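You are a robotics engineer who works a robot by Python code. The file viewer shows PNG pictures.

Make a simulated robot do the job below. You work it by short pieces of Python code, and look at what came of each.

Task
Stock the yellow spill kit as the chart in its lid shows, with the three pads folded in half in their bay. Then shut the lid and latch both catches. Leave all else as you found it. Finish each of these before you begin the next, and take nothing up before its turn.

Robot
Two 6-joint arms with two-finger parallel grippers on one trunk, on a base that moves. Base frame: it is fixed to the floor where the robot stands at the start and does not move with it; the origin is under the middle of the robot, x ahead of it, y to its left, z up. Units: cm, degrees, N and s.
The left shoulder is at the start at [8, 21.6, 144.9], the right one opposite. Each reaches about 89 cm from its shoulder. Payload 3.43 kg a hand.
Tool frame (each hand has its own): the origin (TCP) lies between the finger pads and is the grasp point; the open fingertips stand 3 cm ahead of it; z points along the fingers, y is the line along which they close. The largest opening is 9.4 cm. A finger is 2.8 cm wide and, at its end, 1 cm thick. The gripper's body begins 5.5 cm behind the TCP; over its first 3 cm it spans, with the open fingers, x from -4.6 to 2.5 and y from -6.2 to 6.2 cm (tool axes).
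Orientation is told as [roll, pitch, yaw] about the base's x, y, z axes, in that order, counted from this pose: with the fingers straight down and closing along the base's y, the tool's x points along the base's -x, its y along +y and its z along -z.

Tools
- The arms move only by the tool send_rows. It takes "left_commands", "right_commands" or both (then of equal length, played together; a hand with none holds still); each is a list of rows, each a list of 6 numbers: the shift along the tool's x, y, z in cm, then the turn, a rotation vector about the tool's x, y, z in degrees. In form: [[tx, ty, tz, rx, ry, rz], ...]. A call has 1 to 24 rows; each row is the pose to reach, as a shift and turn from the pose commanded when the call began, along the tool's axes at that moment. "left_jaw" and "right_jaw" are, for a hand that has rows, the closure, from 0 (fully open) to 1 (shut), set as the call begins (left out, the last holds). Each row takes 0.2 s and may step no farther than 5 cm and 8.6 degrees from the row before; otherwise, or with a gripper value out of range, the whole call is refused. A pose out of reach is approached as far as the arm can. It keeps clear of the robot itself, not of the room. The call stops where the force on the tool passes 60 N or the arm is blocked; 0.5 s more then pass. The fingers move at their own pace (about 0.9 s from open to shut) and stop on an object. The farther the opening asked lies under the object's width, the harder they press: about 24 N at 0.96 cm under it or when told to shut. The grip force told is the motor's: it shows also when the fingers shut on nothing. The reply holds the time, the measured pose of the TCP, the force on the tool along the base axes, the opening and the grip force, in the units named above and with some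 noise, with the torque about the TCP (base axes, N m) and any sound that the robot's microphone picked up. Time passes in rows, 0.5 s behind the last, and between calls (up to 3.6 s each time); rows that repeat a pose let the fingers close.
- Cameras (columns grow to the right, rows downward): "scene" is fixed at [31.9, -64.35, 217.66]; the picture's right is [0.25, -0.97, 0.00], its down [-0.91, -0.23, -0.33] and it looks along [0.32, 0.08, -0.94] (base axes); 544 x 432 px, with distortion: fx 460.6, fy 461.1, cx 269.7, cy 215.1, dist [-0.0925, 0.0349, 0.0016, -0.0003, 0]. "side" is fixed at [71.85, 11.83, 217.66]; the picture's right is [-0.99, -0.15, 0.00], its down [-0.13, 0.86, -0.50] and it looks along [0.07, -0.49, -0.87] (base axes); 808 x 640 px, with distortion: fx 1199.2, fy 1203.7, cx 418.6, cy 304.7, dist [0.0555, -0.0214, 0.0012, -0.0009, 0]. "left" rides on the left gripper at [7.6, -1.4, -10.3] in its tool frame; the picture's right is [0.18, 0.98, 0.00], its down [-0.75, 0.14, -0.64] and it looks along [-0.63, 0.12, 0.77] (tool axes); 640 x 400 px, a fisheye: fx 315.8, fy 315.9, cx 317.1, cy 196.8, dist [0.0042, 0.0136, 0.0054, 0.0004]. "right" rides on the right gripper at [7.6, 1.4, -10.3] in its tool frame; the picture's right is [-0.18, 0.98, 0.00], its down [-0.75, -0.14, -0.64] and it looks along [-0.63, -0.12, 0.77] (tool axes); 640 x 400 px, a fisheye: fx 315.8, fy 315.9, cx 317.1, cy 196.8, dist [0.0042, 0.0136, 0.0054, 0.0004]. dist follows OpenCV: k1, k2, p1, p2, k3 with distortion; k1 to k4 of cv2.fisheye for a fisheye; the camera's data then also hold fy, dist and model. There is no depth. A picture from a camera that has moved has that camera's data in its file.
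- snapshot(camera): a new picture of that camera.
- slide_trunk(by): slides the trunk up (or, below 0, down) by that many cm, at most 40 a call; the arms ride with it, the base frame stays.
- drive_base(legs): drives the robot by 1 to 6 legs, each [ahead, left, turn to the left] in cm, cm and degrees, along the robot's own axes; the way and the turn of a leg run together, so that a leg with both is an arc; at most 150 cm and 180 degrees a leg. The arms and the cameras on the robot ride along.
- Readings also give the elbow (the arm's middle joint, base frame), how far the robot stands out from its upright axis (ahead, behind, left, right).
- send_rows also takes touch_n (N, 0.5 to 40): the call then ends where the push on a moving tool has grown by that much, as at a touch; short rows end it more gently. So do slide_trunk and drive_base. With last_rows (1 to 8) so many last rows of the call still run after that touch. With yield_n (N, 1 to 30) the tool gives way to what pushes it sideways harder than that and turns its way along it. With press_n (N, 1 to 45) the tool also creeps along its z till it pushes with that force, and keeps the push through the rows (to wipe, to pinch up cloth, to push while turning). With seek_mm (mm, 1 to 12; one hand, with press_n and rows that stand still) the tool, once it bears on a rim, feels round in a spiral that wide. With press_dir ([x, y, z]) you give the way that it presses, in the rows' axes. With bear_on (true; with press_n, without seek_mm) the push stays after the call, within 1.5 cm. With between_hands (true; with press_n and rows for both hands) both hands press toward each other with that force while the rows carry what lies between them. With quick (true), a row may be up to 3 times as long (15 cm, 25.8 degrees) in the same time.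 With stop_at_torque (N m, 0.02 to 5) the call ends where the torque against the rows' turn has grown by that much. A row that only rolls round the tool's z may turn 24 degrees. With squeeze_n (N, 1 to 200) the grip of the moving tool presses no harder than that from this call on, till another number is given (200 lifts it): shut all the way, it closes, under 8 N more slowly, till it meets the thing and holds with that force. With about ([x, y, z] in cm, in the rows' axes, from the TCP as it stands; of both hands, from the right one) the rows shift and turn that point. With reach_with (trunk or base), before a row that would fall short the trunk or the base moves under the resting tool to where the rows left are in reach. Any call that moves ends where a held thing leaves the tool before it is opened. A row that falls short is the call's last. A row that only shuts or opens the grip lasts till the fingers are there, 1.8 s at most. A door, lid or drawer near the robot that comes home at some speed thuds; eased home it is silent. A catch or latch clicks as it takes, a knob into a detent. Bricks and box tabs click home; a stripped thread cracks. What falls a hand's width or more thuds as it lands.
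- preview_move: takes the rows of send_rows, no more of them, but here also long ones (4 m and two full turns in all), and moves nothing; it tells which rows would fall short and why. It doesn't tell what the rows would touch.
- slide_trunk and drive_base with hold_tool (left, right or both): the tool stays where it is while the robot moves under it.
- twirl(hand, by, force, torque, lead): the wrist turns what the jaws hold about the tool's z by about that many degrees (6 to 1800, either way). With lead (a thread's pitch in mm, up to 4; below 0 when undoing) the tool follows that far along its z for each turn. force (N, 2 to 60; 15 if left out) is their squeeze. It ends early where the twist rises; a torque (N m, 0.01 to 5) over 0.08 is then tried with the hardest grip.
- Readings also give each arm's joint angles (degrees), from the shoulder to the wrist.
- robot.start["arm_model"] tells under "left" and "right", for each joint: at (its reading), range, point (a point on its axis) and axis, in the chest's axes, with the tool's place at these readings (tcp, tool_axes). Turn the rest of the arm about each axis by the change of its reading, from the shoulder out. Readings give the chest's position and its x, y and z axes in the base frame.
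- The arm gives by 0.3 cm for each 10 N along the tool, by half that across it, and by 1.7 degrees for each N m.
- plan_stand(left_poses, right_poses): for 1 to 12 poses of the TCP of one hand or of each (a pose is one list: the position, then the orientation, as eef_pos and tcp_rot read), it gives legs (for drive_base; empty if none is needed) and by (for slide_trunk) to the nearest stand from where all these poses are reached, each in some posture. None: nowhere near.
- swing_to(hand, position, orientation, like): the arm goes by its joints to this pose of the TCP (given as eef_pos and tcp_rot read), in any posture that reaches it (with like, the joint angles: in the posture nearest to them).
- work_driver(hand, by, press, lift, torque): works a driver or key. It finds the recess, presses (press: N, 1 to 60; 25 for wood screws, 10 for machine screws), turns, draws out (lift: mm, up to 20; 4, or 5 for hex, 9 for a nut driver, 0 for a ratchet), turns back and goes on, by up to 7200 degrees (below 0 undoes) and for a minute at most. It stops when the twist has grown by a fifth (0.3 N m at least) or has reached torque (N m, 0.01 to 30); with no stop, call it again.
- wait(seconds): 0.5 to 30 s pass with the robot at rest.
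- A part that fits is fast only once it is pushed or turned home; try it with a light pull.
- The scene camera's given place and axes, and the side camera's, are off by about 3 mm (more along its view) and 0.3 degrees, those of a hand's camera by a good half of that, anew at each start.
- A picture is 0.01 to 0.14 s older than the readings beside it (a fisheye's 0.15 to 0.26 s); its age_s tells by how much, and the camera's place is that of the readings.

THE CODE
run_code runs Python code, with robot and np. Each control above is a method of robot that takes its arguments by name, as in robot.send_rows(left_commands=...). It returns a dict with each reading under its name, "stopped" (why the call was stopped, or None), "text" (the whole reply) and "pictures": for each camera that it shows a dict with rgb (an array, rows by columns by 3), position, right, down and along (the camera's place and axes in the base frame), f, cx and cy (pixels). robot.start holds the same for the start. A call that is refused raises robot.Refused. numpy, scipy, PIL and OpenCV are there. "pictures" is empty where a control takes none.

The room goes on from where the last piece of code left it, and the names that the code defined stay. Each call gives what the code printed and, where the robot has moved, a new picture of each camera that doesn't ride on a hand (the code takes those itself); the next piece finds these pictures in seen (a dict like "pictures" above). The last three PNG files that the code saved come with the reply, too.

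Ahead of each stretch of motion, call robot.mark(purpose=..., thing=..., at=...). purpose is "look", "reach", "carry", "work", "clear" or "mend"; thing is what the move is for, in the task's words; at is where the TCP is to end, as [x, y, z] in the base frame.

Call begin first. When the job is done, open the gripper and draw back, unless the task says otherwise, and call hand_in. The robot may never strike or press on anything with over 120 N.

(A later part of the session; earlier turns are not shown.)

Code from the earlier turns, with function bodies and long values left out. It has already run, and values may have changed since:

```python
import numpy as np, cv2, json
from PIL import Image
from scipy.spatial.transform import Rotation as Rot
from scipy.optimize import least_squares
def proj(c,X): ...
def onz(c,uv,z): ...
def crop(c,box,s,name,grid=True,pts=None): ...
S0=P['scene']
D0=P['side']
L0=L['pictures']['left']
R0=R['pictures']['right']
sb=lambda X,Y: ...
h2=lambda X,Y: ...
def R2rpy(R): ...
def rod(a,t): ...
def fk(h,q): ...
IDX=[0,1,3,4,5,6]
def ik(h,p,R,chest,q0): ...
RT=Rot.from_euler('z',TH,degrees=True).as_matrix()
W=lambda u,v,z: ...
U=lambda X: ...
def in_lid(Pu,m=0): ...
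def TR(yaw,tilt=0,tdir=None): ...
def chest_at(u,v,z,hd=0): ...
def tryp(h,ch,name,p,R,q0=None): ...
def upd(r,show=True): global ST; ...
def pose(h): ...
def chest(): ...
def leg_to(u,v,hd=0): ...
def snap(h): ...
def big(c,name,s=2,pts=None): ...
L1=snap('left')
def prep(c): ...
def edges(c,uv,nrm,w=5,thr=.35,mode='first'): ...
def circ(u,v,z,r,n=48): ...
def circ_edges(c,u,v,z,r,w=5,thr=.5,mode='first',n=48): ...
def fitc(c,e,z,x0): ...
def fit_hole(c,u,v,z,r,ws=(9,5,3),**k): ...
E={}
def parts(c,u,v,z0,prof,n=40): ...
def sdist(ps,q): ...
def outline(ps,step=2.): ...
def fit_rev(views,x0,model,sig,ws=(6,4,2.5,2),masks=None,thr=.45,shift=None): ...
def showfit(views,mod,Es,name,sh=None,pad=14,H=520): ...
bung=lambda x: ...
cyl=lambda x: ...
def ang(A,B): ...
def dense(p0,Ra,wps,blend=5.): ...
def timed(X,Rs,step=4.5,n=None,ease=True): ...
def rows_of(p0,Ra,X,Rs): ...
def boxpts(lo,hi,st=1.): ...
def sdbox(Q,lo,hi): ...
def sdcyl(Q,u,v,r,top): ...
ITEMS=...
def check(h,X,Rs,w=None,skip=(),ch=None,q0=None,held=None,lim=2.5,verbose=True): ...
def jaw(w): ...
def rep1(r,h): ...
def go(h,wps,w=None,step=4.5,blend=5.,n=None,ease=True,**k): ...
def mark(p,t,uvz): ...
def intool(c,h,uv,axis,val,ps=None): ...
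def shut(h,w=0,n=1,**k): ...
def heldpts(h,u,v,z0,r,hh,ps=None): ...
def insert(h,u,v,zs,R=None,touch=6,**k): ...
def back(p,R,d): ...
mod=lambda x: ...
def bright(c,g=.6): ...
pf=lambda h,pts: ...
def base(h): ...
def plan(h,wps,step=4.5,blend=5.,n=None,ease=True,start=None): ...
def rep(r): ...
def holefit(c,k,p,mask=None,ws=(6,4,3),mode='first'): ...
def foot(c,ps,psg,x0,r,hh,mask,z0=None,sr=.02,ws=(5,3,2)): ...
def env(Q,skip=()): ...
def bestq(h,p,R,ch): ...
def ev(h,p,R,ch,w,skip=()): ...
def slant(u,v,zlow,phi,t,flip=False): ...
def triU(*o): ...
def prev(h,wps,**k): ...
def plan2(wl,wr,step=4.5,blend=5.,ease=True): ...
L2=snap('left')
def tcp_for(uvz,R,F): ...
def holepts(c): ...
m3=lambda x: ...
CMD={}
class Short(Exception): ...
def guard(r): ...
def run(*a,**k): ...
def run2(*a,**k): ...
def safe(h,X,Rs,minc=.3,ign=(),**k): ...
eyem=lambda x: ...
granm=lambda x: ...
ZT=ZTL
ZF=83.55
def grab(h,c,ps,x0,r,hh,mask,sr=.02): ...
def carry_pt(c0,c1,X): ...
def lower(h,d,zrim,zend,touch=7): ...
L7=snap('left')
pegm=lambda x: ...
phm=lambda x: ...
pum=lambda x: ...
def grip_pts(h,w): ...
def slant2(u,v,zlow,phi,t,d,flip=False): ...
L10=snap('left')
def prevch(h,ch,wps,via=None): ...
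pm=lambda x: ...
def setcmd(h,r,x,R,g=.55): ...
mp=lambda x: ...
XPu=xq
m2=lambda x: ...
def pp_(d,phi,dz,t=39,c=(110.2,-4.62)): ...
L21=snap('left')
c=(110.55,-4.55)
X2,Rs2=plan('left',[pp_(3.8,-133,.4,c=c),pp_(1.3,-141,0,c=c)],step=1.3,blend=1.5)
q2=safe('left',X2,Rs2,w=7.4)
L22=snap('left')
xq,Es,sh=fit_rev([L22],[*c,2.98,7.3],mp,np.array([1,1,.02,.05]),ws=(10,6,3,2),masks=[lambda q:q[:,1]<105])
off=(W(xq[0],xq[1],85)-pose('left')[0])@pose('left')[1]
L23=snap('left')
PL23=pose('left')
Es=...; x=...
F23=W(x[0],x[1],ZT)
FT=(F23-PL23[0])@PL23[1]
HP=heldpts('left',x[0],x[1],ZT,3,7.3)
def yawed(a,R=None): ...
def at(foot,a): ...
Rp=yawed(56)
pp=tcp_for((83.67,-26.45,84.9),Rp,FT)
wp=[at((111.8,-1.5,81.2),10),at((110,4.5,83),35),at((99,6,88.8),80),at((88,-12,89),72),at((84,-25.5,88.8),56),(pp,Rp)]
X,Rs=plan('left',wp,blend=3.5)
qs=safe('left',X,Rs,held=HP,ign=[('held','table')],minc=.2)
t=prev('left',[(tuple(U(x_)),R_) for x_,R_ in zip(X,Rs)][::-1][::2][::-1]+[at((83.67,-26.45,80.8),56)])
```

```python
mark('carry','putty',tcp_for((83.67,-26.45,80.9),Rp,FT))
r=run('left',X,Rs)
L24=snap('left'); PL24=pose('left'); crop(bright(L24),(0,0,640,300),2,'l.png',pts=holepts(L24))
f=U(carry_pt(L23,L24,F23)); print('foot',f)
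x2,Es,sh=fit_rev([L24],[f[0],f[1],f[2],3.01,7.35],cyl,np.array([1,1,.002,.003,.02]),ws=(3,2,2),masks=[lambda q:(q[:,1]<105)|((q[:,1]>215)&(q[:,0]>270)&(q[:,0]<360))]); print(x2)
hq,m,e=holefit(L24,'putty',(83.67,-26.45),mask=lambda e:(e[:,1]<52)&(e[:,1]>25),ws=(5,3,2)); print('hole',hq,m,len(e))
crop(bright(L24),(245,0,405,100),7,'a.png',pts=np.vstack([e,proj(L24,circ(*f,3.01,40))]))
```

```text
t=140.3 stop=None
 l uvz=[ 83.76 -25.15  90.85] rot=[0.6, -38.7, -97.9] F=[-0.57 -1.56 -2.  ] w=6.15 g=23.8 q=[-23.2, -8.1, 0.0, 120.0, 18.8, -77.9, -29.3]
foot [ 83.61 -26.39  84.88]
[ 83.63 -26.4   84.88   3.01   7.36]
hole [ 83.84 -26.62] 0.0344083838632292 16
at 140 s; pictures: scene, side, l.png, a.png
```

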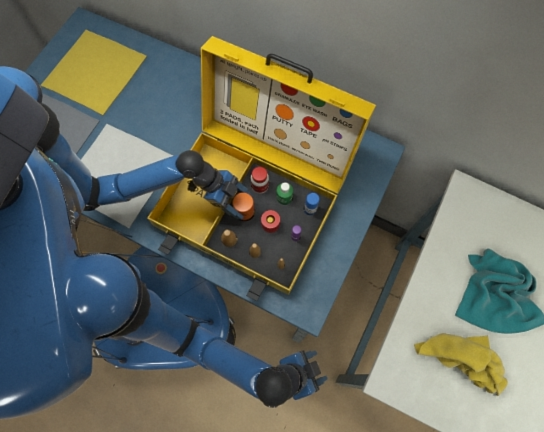

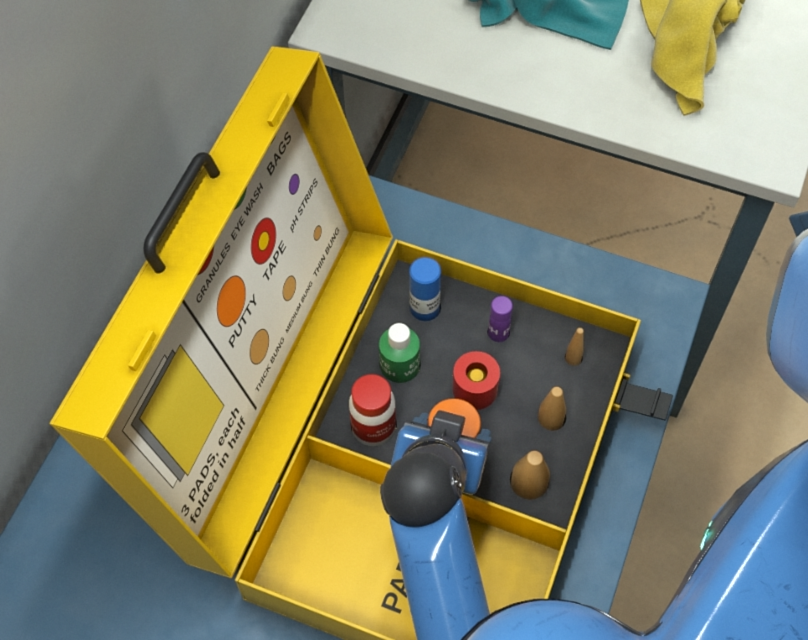

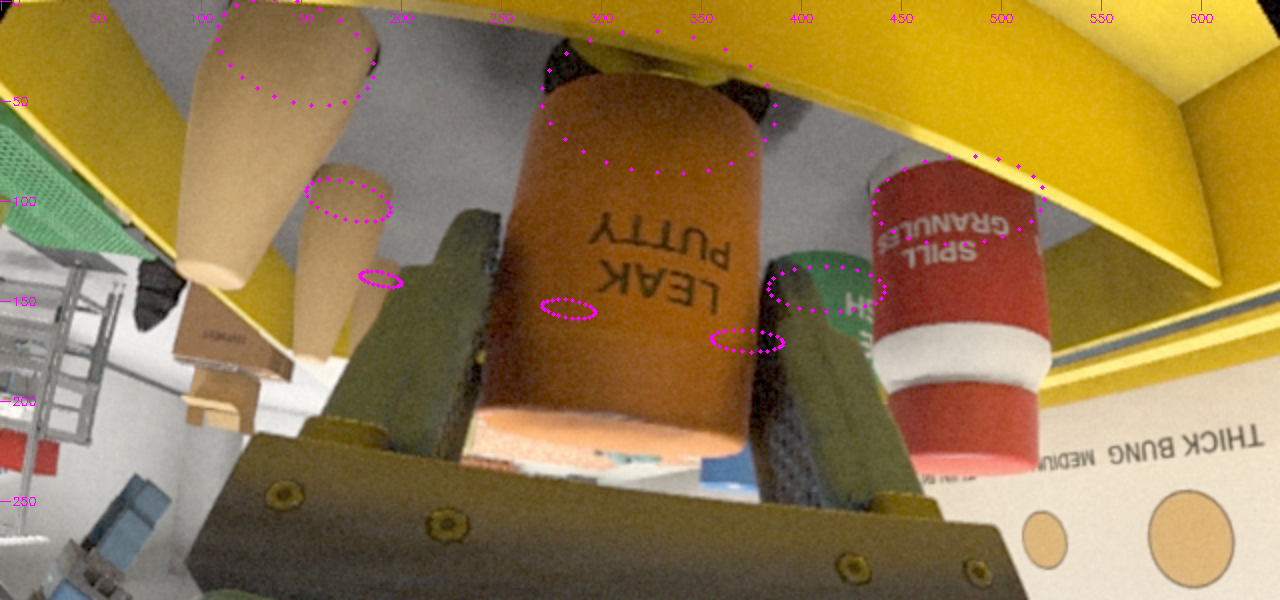

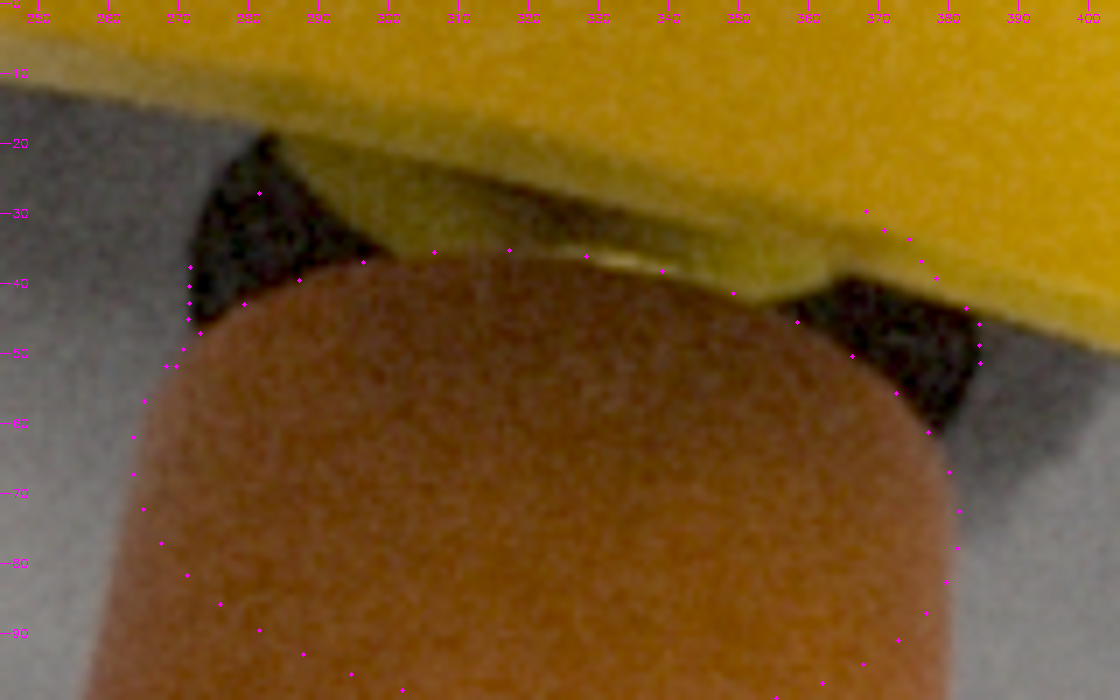

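```python
S1=seen['scene'];D1=seen['side']
hS=fitc(S0,E['putty','S'],83.3,[84.6,-26.9,3.1])[0]; hD=fitc(D0,E['putty','D'],83.3,[84.3,-26.6,3.1])[0]; print(hS,hD)
zt=83.3+(U(PL24[0])[2]-U(PL23[0])[2]-3.25)+7.33
eD=circ_edges(D1,hD[0],hD[1],zt,2.95,5,mode='max',n=96); eD=eD[eD[:,1]<420]
Xp=U(onz(D1,eD,zt))[:,:2]; sD=least_squares(lambda y:np.linalg.norm(Xp-y[:2],axis=1)-y[2],hD,loss='cauchy',f_scale=.04).x; print('side top',sD,hD[:2]-sD[:2])
mS=lambda x:(x[0],x[1],zt-7.33,[(0,x[2]),(7.33,x[2])])
xs,Es,sh=fit_rev([S1],[hS[0],hS[1],3.0],mS,np.array([1,1,.02]),ws=(2.5,2,1.5),masks=[lambda q:(q[:,1]<200)|(q[:,0]>247)]); print('scene',xs,hS[:2]-xs[:2])
showfit([S1],mS(xs),Es,'a.png'); crop(D1,(415,385,495,445),10,'b.png',pts=eD)
# hand camera, free height
pts=[(271.5,38),(271.8,44),(273,30),(276,24.5),(281,19.3),(384.4,47),(384,52),(382,57),(379,61)]
def fh(y): return np.linalg.norm(U(onz(L24,np.array(pts),y[2]))[:,:2]-y[:2],axis=1)-3.11
s=least_squares(fh,[83.7,-26.5,83.3]); print('hole free z',s.x,np.abs(s.fun).max())
for z in(83.55,83.3,83.1,82.9):
    s=least_squares(lambda y:fh([y[0],y[1],z]) if 0 else np.linalg.norm(U(onz(L24,np.array(pts),z))[:,:2]-y[:2],axis=1)-y[2],[83.7,-26.5,3.1]); zf=z+1.29
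    x3,Es,sh=fit_rev([L24],[f[0],f[1]-(84.88-zf)*1.2,zf,3.01,7.35],cyl,np.array([1,1,.002,.3,.3]),ws=(5,3,2),masks=[lambda q:(q[:,1]<105)|((q[:,1]>215)&(q[:,0]>270)&(q[:,0]<360))])
    print(z,s.x,x3,s.x[:2]-x3[:2])
```

```text
[ 84.56 -26.96   3.11] [ 84.24 -26.58   3.1 ]
side top [ 84.05 -26.73   2.99] [0.19 0.15]
scene [ 84.45 -26.86   2.99] [ 0.11 -0.1 ]
hole free z [ 83.78 -26.71  82.75] 0.012073019947141272
83.55 [ 83.59 -25.74   2.89] [ 83.62 -26.41  84.84   2.98   7.41] [-0.02  0.67]
83.3 [ 83.65 -26.04   2.96] [ 83.69 -26.77  84.59   3.06   7.08] [-0.03  0.73]
83.1 [ 83.7  -26.29   3.01] [ 83.73 -27.05  84.39   3.12   7.17] [-0.03  0.76]
82.9 [ 83.74 -26.53   3.07] [ 83.79 -27.34  84.19   3.19   7.25] [-0.04  0.81]
at 140 s; pictures: a.png, b.png
```

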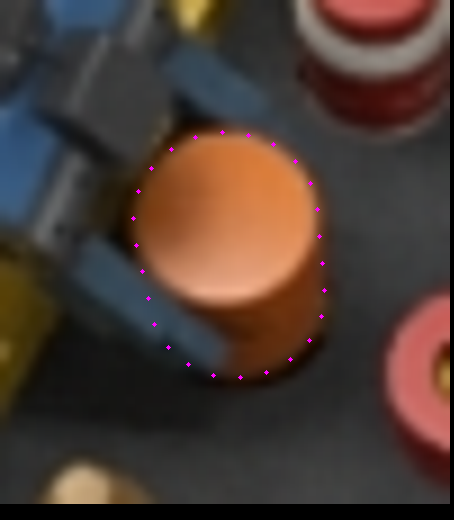

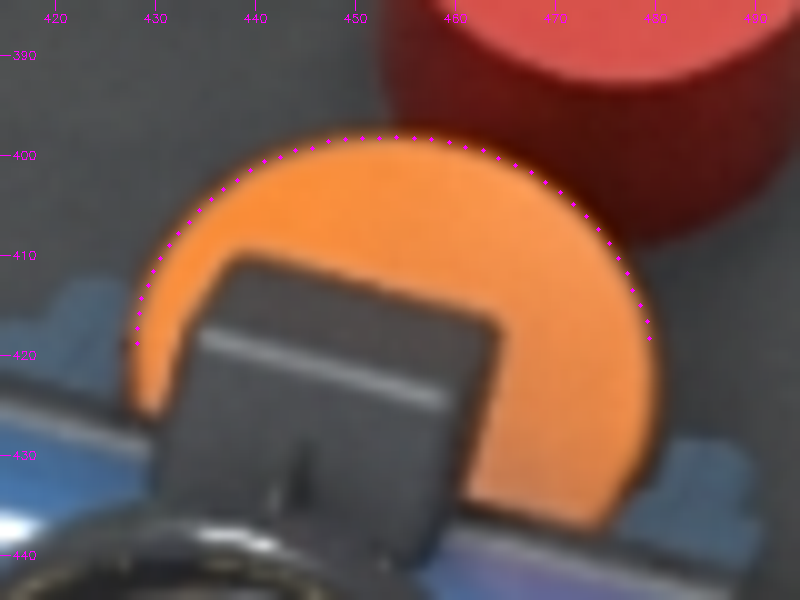

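```python
L25=snap('left'); print(L24['age_s'],L25['age_s'],U(L24['position']),U(L25['position']))
crop(bright(L25),(0,0,640,300),2,'l.png',pts=holepts(L25))
f=U(carry_pt(L23,L25,F23)); print('foot',f)
crop(bright(L25),(245,0,405,100),7,'a.png',pts=np.vstack([proj(L25,circ(83.7,-26.5,ZF,3.11,60)),proj(L25,circ(*f,3.01,40))]))
```

```text
0.225 0.225 [ 81.18 -12.95  94.08] [ 81.18 -12.95  94.08]
foot [ 83.61 -26.39  84.88]
at 140 s; pictures: l.png, a.png
```

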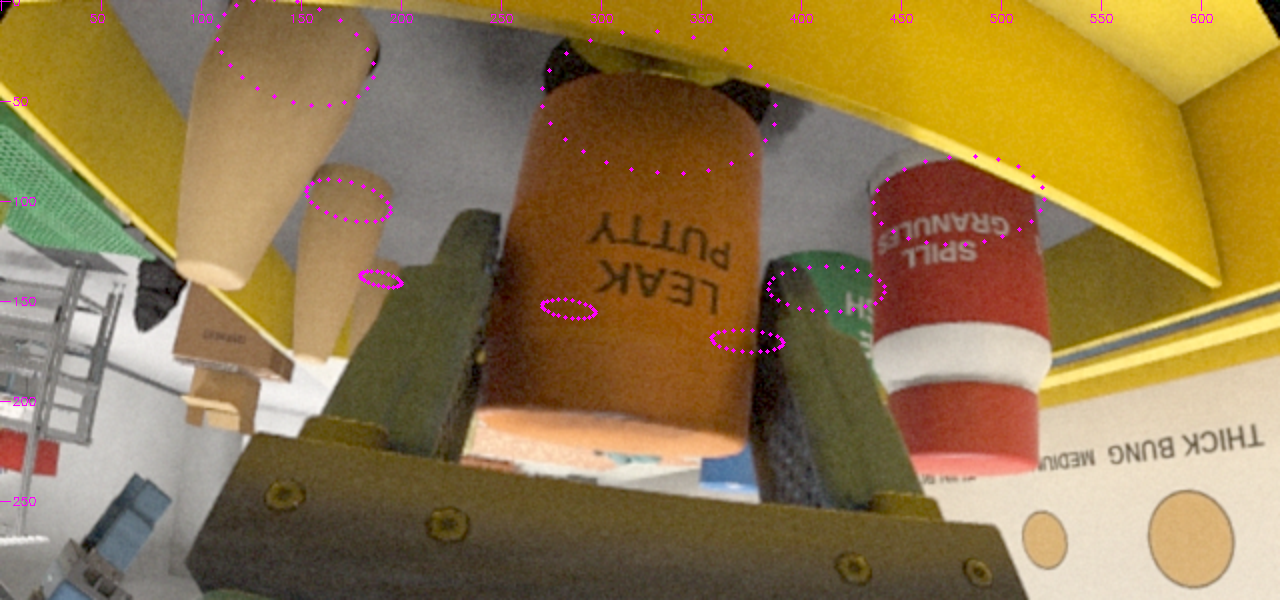

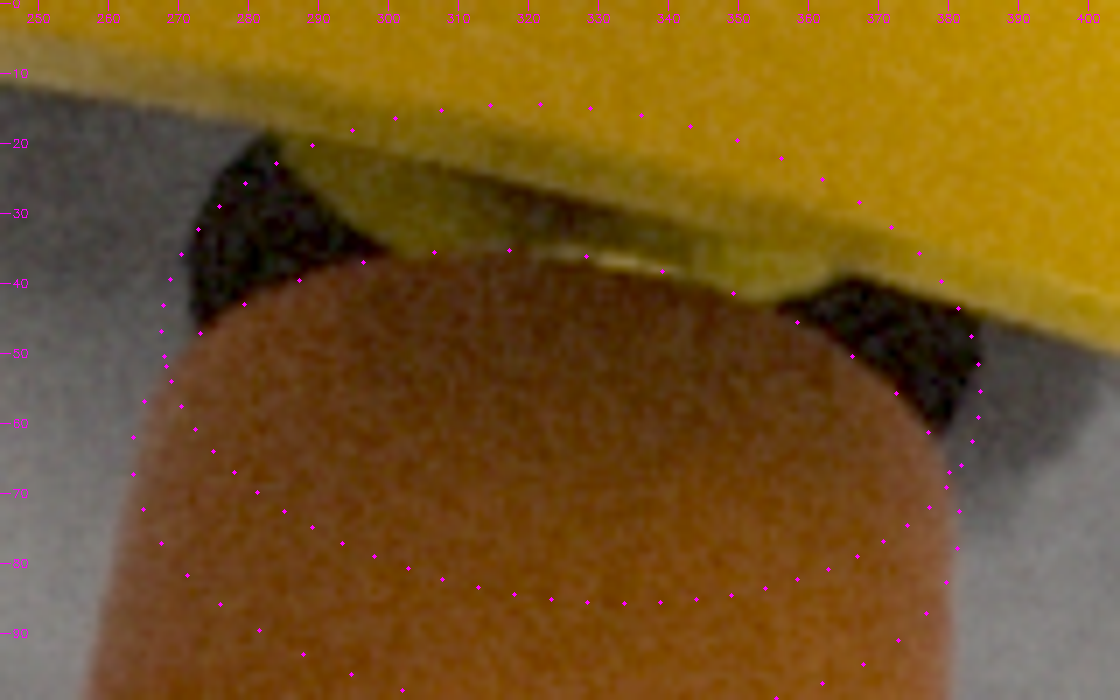

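```python
r=upd(robot.wait(seconds=.5),False); rep1(r,'left')
L25=snap('left'); PL25=pose('left'); print(L25['age_s'],U(L25['position']))
crop(bright(L25),(0,0,640,300),2,'l.png',pts=holepts(L25))
f=U(carry_pt(L23,L25,F23)); print('foot',f)
crop(bright(L25),(245,0,405,100),7,'a.png',pts=np.vstack([proj(L25,circ(83.7,-26.5,ZF,3.11,60)),proj(L25,circ(*f,3.01,40))]))
```

```text
t=140.8 stop=None
 l uvz=[ 83.81 -25.17  90.87] rot=[0.6, -38.7, -97.9] F=[-0.57 -1.56 -2.  ] w=6.15 g=23.6 q=[-23.1, -8.0, 0.0, 120.0, 18.8, -78.0, -29.3]
0.237 [ 81.22 -12.97  94.1 ]
foot [ 83.66 -26.41  84.89]
at 141 s; pictures: scene, side, l.png, a.png
```

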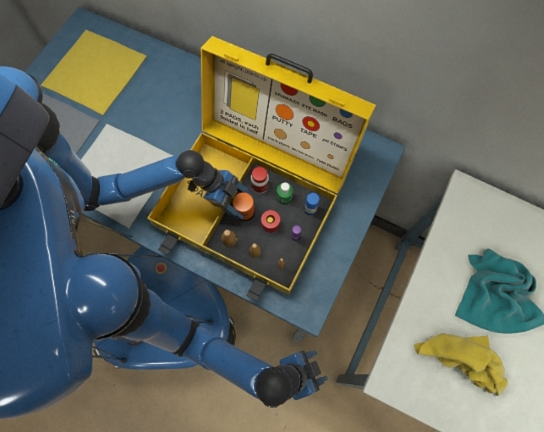

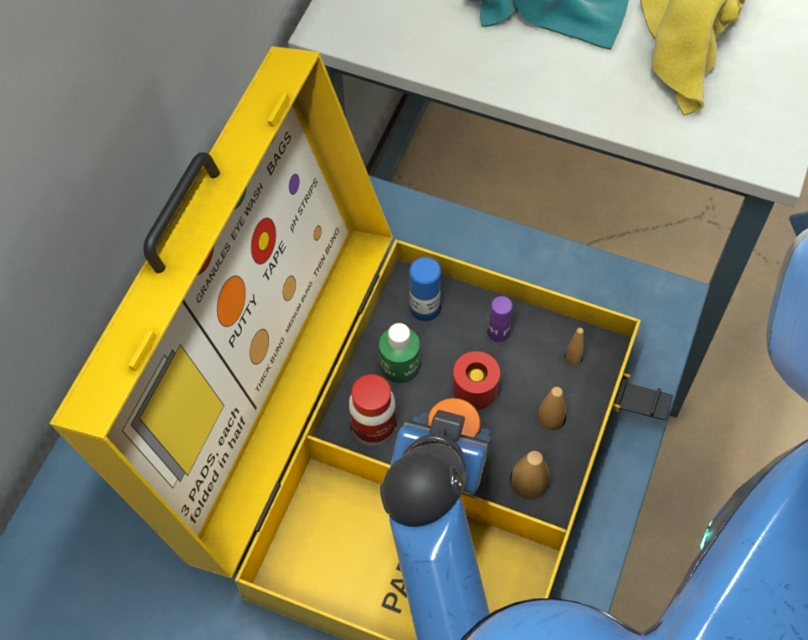

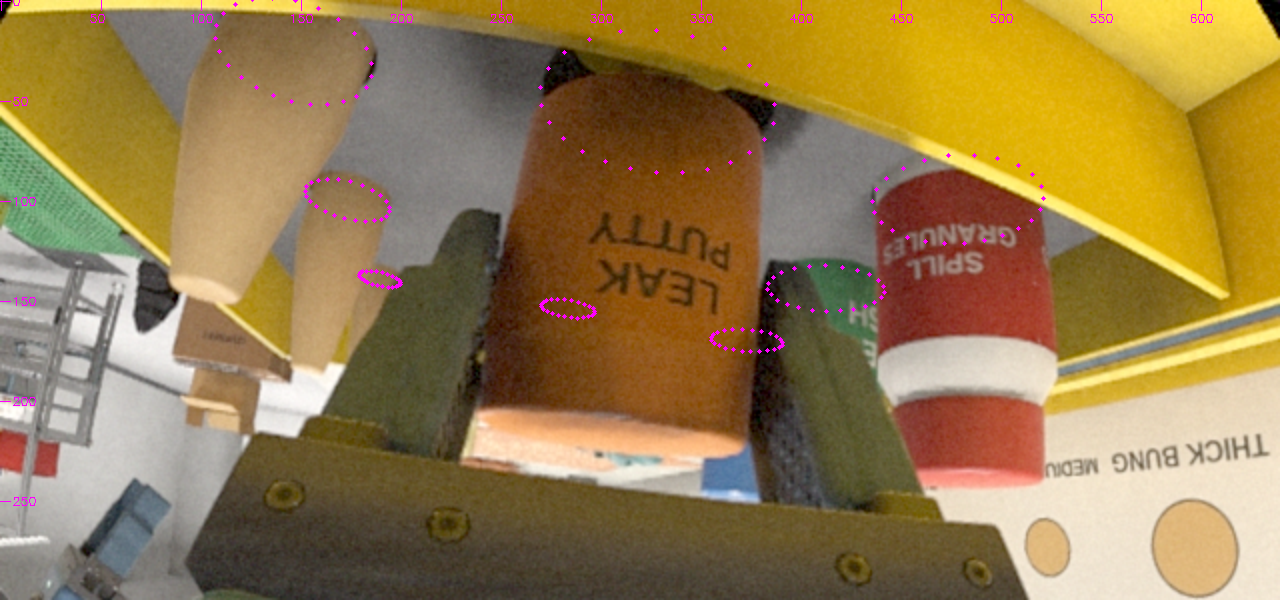

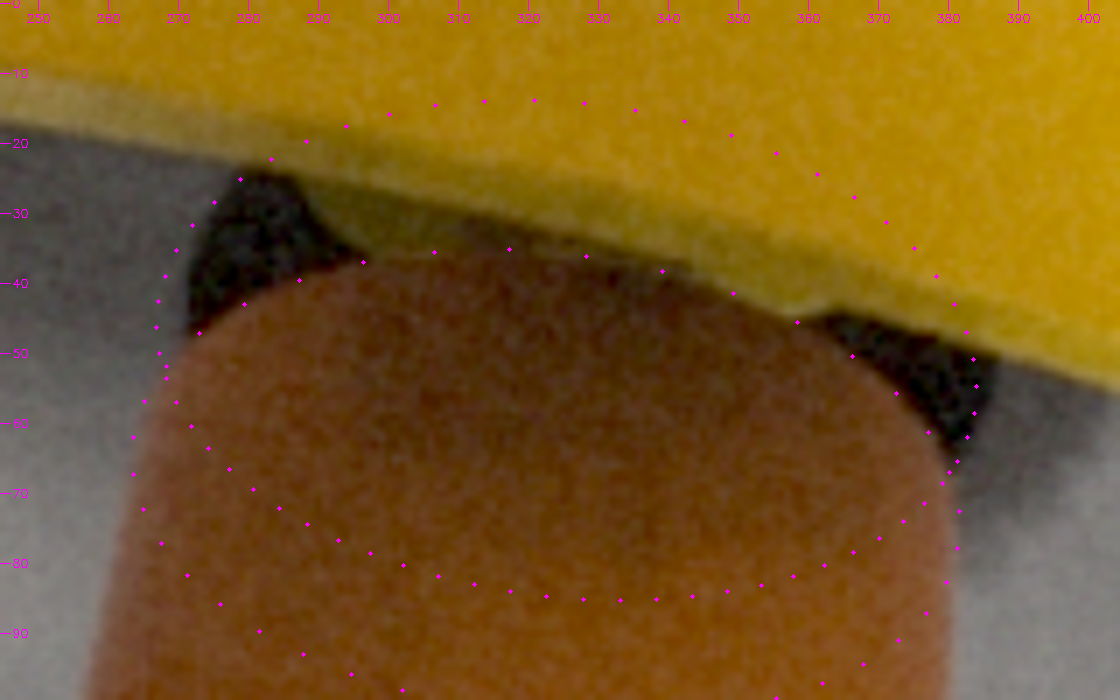

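```python
pts=[(271.5,40),(271.6,45),(272.5,34),(275,28.5),(278,24.5),(386.5,53),(386,57),(384,62),(381.5,66)]
s=least_squares(lambda y:np.linalg.norm(U(onz(L25,np.array(pts),y[2]))[:,:2]-y[:2],axis=1)-3.11,[83.7,-26.5,83.3]); print('hole free z',s.x,np.abs(s.fun).max(),s.x[:2]-f[:2])
d=np.array([.17,.02]); zg=U(PL23[0])[2]; CMD['left']=None
r=lower('left',d,zg+3.25,zg+.45)
```

```text
hole free z [ 83.86 -26.43  83.22] 0.03545953586516637 [ 0.21 -0.03]
t=142.8 stop=None
 l uvz=[ 84.   -25.18  86.82] rot=[0.6, -38.8, -97.9] F=[-0.68 -0.15  1.2 ] w=6.15 g=23.8 q=[-22.8, -9.2, 0.0, 113.6, 19.8, -70.8, -32.3]
at 143 s; pictures: scene, side
```

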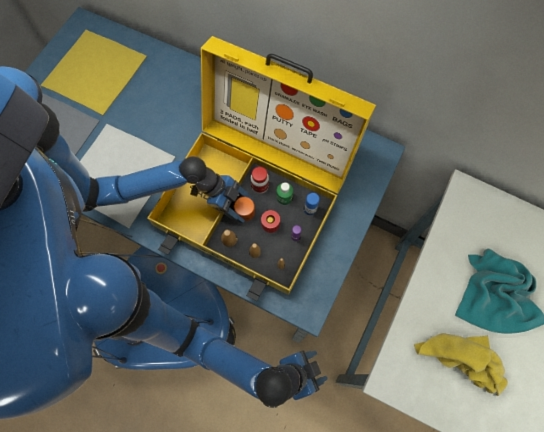

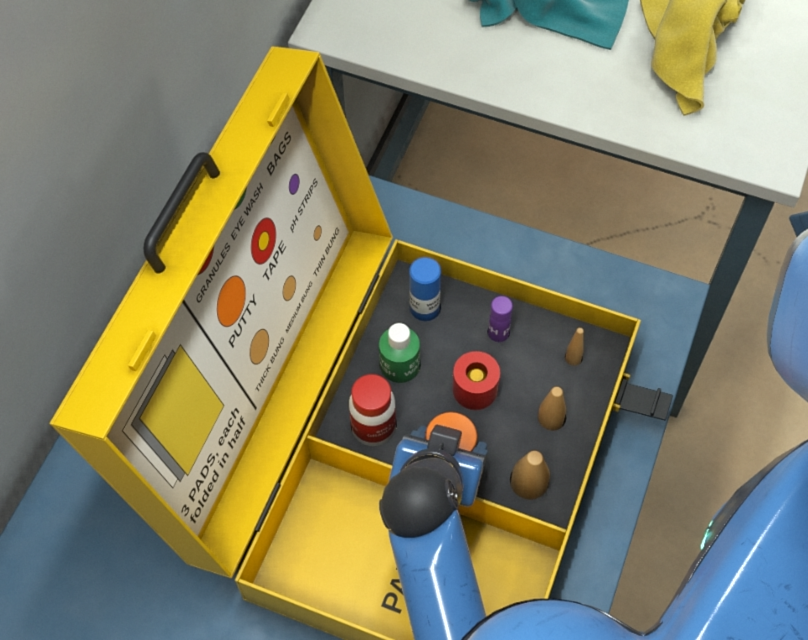

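```python
ITEMS['putty']=(83.8,-26.5,3.0,88.2)
print('floor corner',U(onz(L0,h2(1120,198),0)),U(onz(L0,h2(1255,3),0)),U(onz(L0,h2(1275,295),0)),'legfoot',U(onz(L0,h2(884,228),0)),U(onz(R0,h2(1134,152),0)))
ZP=80.55
for nm,c,pts in(('L10',L10,dict(wBL=(507,29),gBR=(538,46),yFR=(520,74))),('L1',L1,dict(wBR=(500,82),wBL=(627,143),yFR=(628,160))),('L7',L7,dict(yBR=(376,133),yBL=(548,187))),('L21',L21,dict(wBR=(70,89))),('L2',L2,dict(yBR=(414,98),yBL=(532,134),yFL=(638,51)))):
    print(nm,{k:U(onz(c,v,ZP))[:2] for k,v in pts.items()})
sc=dict(wFR=sb(776,1370),wBR=sb(1052,940),wBL=sb(640,742),wFL=sb(352,1143),gFR=sb(308,1125),gBR=sb(596,722),gBL=sb(222,545),yFR=sb(617,691),yBL=sb(516,176),yFL=sb(244,512))
print({k:U(onz(S0,v,ZP))[:2] for k,v in sc.items()})
crop(L22,(30,70,130,170),9,'a.png')
print('thickness',U(onz(L22,(95,110.5),ZT)),U(onz(L22,(95,114.5),ZT+.3)),U(onz(L22,(95,114.5),ZT+.45)))
ch=chest_at(36,36,147,-31)
for z in(83.5,104):
    print(ev('left',(88.2,17.3,z),TR(0),ch,6),ev('right',(67.2,17.3,z),TR(0),ch,6))
```

```text
floor corner [ 29.44 115.09   0.  ] [-26.92 116.68   0.  ] [ 15.96 194.85   0.  ] legfoot [64.46 67.34 -0.  ] [63.54 68.83  0.  ]
L10 {'wBL': array([91.59, 31.7 ]), 'gBR': array([91.49, 34.43]), 'yFR': array([93.87, 34.66])}
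L1 {'wBR': array([91.65,  3.44]), 'wBL': array([91.85, 31.57]), 'yFR': array([94.27, 34.84])}
L7 {'yBR': array([121.85,  34.39]), 'yBL': array([122.05,  62.57])}
L21 {'wBR': array([92.4 ,  4.28])}
L2 {'yBR': array([121.78,  34.54]), 'yBL': array([122.01,  62.94]), 'yFL': array([94.05, 63.12])}
{'wFR': array([63.98,  3.59]), 'wBR': array([92.05,  3.48]), 'wBL': array([92.19, 31.46]), 'wFL': array([64.19, 31.72]), 'gFR': array([63.94, 34.59]), 'gBR': array([92.15, 34.55]), 'gBL': array([92.16, 62.35]), 'yFR': array([94.41, 34.62]), 'yBL': array([122.89,  62.43]), 'yFL': array([94.66, 62.58])}
thickness [92.75  4.4  80.35] [92.65  4.29 80.65] [93.12  4.3  80.8 ]
(np.float64(0.0), 4, None, [-13, 23, 53, 0, -76, 44]) (np.float64(0.0), 4, None, [-37, 1, 83, 0, -84, 6])
(np.float64(0.0), 4, None, [-13, 22, 92, 0, -114, 44]) (np.float64(1.93), 4, None, [-37, 2, 118, 0, -115, 6])
at 143 s; pictures: a.png
```

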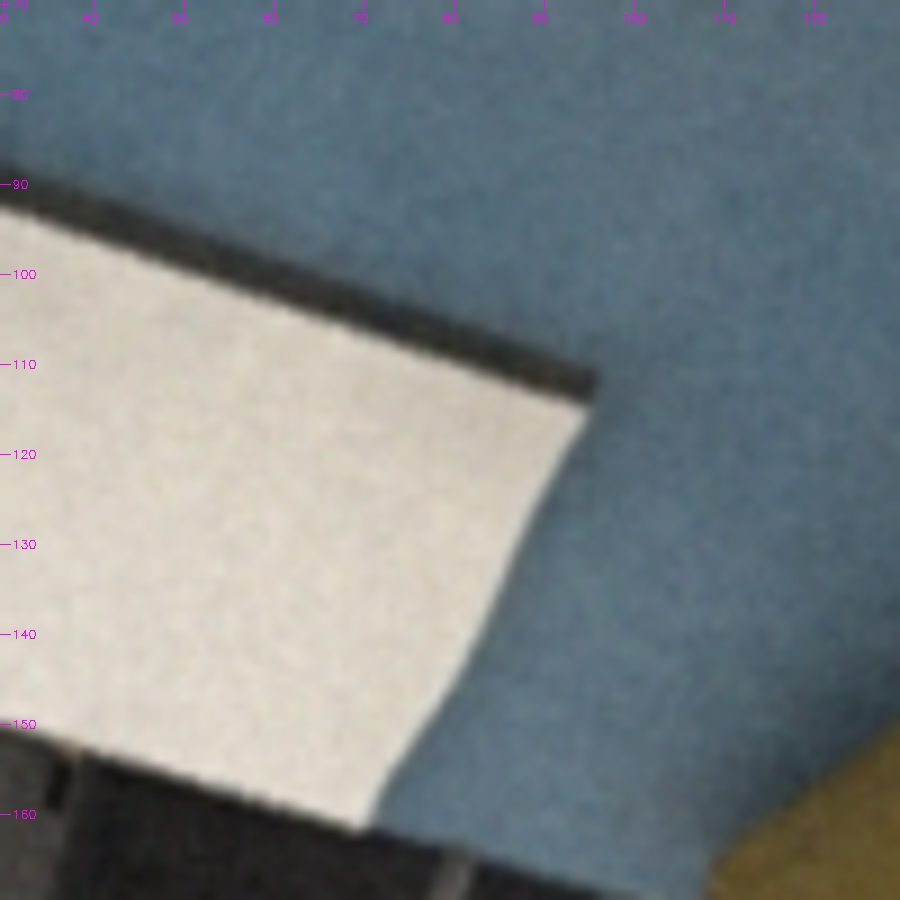

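```python
mark('clear','putty',(84,-25.2,101.5)); shut('left',7.5)
r=upd(robot.slide_trunk(by=14.7),False); CMD.clear(); print(r['stopped'],U(r['chest position']))
mark('reach','white pad',(88.1,17.55,83.6))
r=upd(robot.drive_base(legs=[leg_to(36,36,-31)])); CMD.clear(); print(U(r['chest position']),r['robot x, y, heading'])
wl=[((88.1,17.55,92),TR(0))]; wr=[((58,3,102),TR(-10,8)),((67.1,17.55,92),TR(0))]
PL,PRr=plan2(wl,wr,blend=8); safe('left',*PL); safe('right',*PRr)
def prev2(PL,PRr,k=1):
    idx=list(range(len(PL[0])-1,-1,-k))[::-1][-24:]
    return robot.preview_move(left_commands=rows_of(*base('left'),PL[0][idx],PL[1][idx]),right_commands=rows_of(*base('right'),PRr[0][idx],PRr[1][idx]))['text']
t=prev2(PL,PRr); print(t, np.linalg.norm(PL[0]-PRr[0],axis=1).min())
```

```text
t=143.4 stop=None
 l uvz=[ 84.   -25.18  86.66] rot=[0.6, -38.9, -97.9] F=[-1.   -0.12  0.  ] w=7.46 g=0.1 q=[-22.7, -9.3, 0.0, 113.4, 19.9, -70.5, -32.5]
None [ 47.29  -3.02 149.55]
t=148.9 stop=None
 l uvz=[ 72.7   13.42 101.4 ] rot=[0.6, -38.8, -97.9] F=[-1.15 -0.36 -0.1 ] w=7.46 g=0.1 q=[-22.7, -9.2, 0.0, 113.5, 19.9, -70.5, -32.4]
 r uvz=[ 39.52 -25.49 115.12] rot=[-0.1, -30.1, -53.7] F=[-1.14  0.05  0.5 ] w=5.35 g=0.2 q=[59.1, 3.9, 0.0, 129.9, 23.8, -110.9, -35.7]
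[ 35.98  35.51 149.54] [42.85, 27.36, -43.6]
check left n=14 ikerr 0.00 qend [-13.  19.  70.   0. -89.  43.] maxdq 7.0 {}
check right n=14 ikerr 0.00 qend [-38.  -0.  95.  -0. -95.   7.] maxdq 10.0 {}
every row is in reach 21.00000000000001
at 149 s; pictures: scene, side
```

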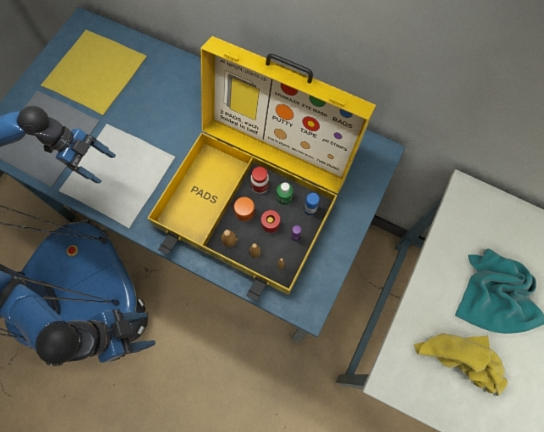

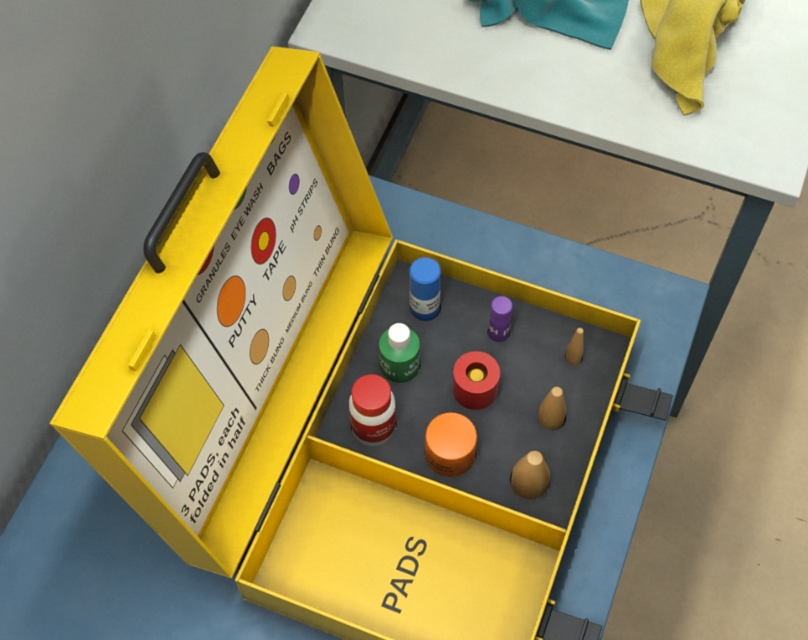

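```python
def tail(Pp,n=1): return (np.r_[Pp[0],Pp[0][-1:].repeat(n,0)],np.r_[Pp[1],Pp[1][-1:].repeat(n,0)])
r=run2(tail(PL),tail(PRr),wl=6,wr=6)
L26=snap('left'); R26=snap('right')
def rect(u0,u1,v0,v1,z,n=12):
    t=np.linspace(0,1,n)[:,None]; c=np.array([[u0,v0,z],[u1,v0,z],[u1,v1,z],[u0,v1,z],[u0,v0,z]]); return np.vstack([a+t*(b-a) for a,b in zip(c[:-1],c[1:])])@RT.T
big(L26,'l.png',pts=proj(L26,rect(63.6,91.6,3.5,31.6,ZP))); big(R26,'r.png',pts=proj(R26,rect(63.6,91.6,3.5,31.6,ZP)))
```

```text
t=152.9 stop=None
 l uvz=[88.05 17.66 92.03] rot=[-0.3, 0.0, -12.8] F=[0.02 0.82 1.1 ] w=5.96 g=0.1 q=[-12.6, 19.1, 0.0, 70.4, 0.2, -89.3, 43.3]
 r uvz=[67.09 17.67 91.98] rot=[0.0, -0.1, -12.7] F=[-2.27  1.44  0.  ] w=5.96 g=0.1 q=[-38.2, -0.1, 0.0, 95.3, -0.1, -95.1, 7.4]
at 153 s; pictures: scene, side, l.png, r.png
```

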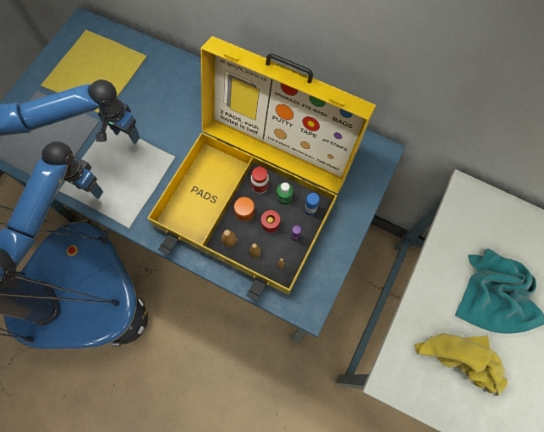

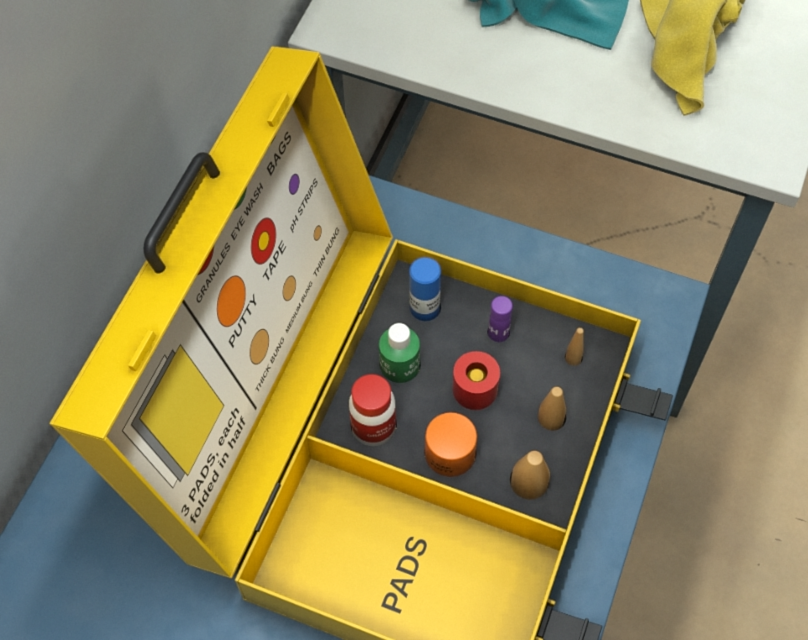

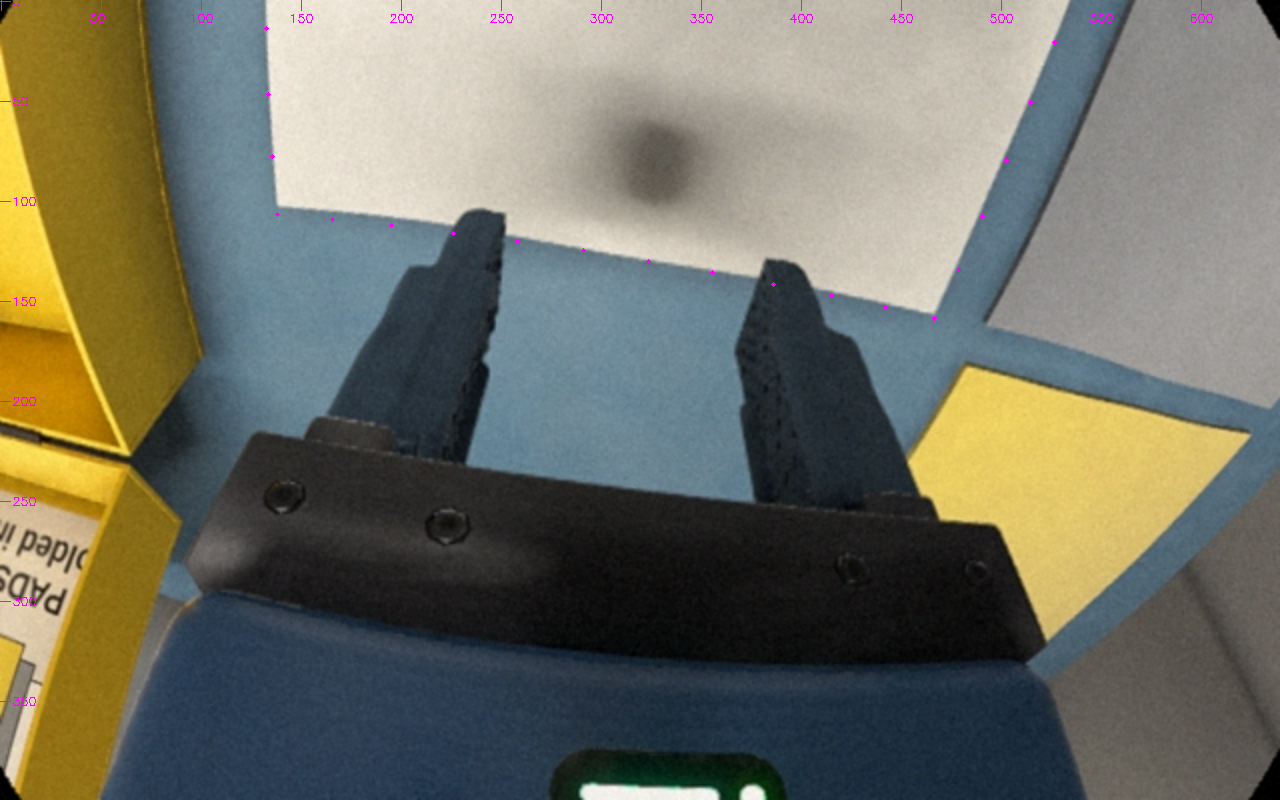

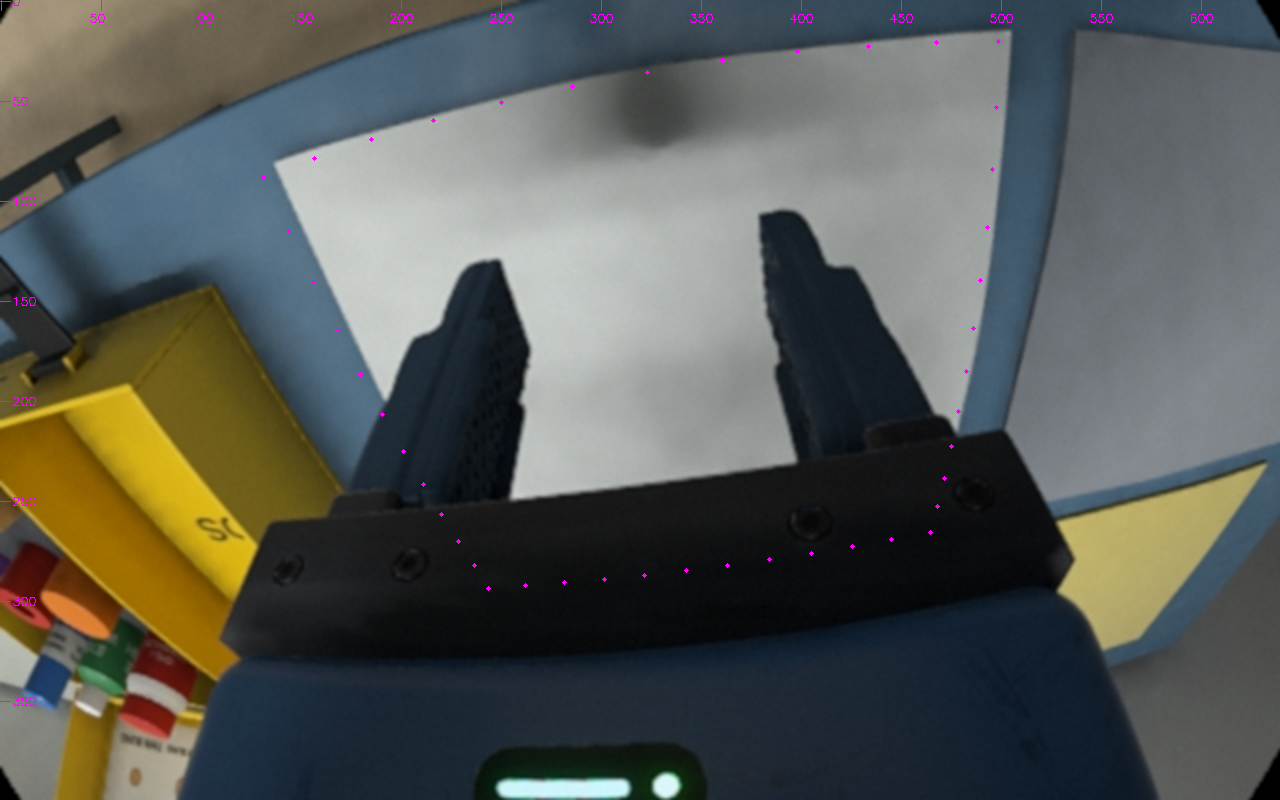

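```python
print(U(onz(L26,[(137.5,102),(467,157)],ZP)),U(onz(R26,[(136.5,81),(505.5,15)],ZP-.2)))
PL,PRr=plan2([((87.8,17.7,84.4),TR(0))],[((66.8,17.95,84.4),TR(0))],step=3.5)
r=run2(PL,PRr)
Z=[[0]*6]
r=upd(robot.send_rows(left_commands=Z*4,right_commands=Z*4,press_n=7)); CMD.clear()
L27=snap('left'); R27=snap('right')
def both(Lc,Rc,name='h.png',s=1.5):
    im=np.vstack([bright(Lc,.75),bright(Rc,.75)]); Image.fromarray(im).resize((int(640*s),int(800*s)),Image.BICUBIC).save(name)
both(L27,R27)
```

```text
[[91.16  3.46 80.55]
 [91.43 31.56 80.55]] [[63.24  4.09 80.35]
 [63.23 32.28 80.35]]
t=154.2 stop=None
 l uvz=[87.81 17.7  84.37] rot=[-0.3, 0.0, -12.8] F=[-0.28 -0.58  0.2 ] w=5.96 g=0.0 q=[-12.8, 23.0, 0.0, 50.1, 0.2, -72.9, 43.4]
 r uvz=[66.83 18.01 84.37] rot=[-0.1, -0.1, -12.7] F=[-2.07 -0.36 -0.2 ] w=5.96 g=0.0 q=[-38.8, 1.4, 0.0, 79.8, -0.1, -81.1, 8.0]
t=155.3 stop=None
 l uvz=[87.77 17.79 83.59] rot=[-0.3, 0.0, -12.8] F=[-1.25 -0.38  1.9 ] w=5.96 g=0.1 q=[-12.7, 23.7, 0.0, 47.5, 0.2, -71.0, 43.3]
 r uvz=[66.82 17.95 83.39] rot=[0.0, -0.1, -12.7] F=[-2.09  1.99  1.5 ] w=5.96 g=0.0 q=[-38.7, 1.8, 0.0, 77.4, -0.1, -79.2, 7.9]
at 155 s; pictures: scene, side, h.png
```

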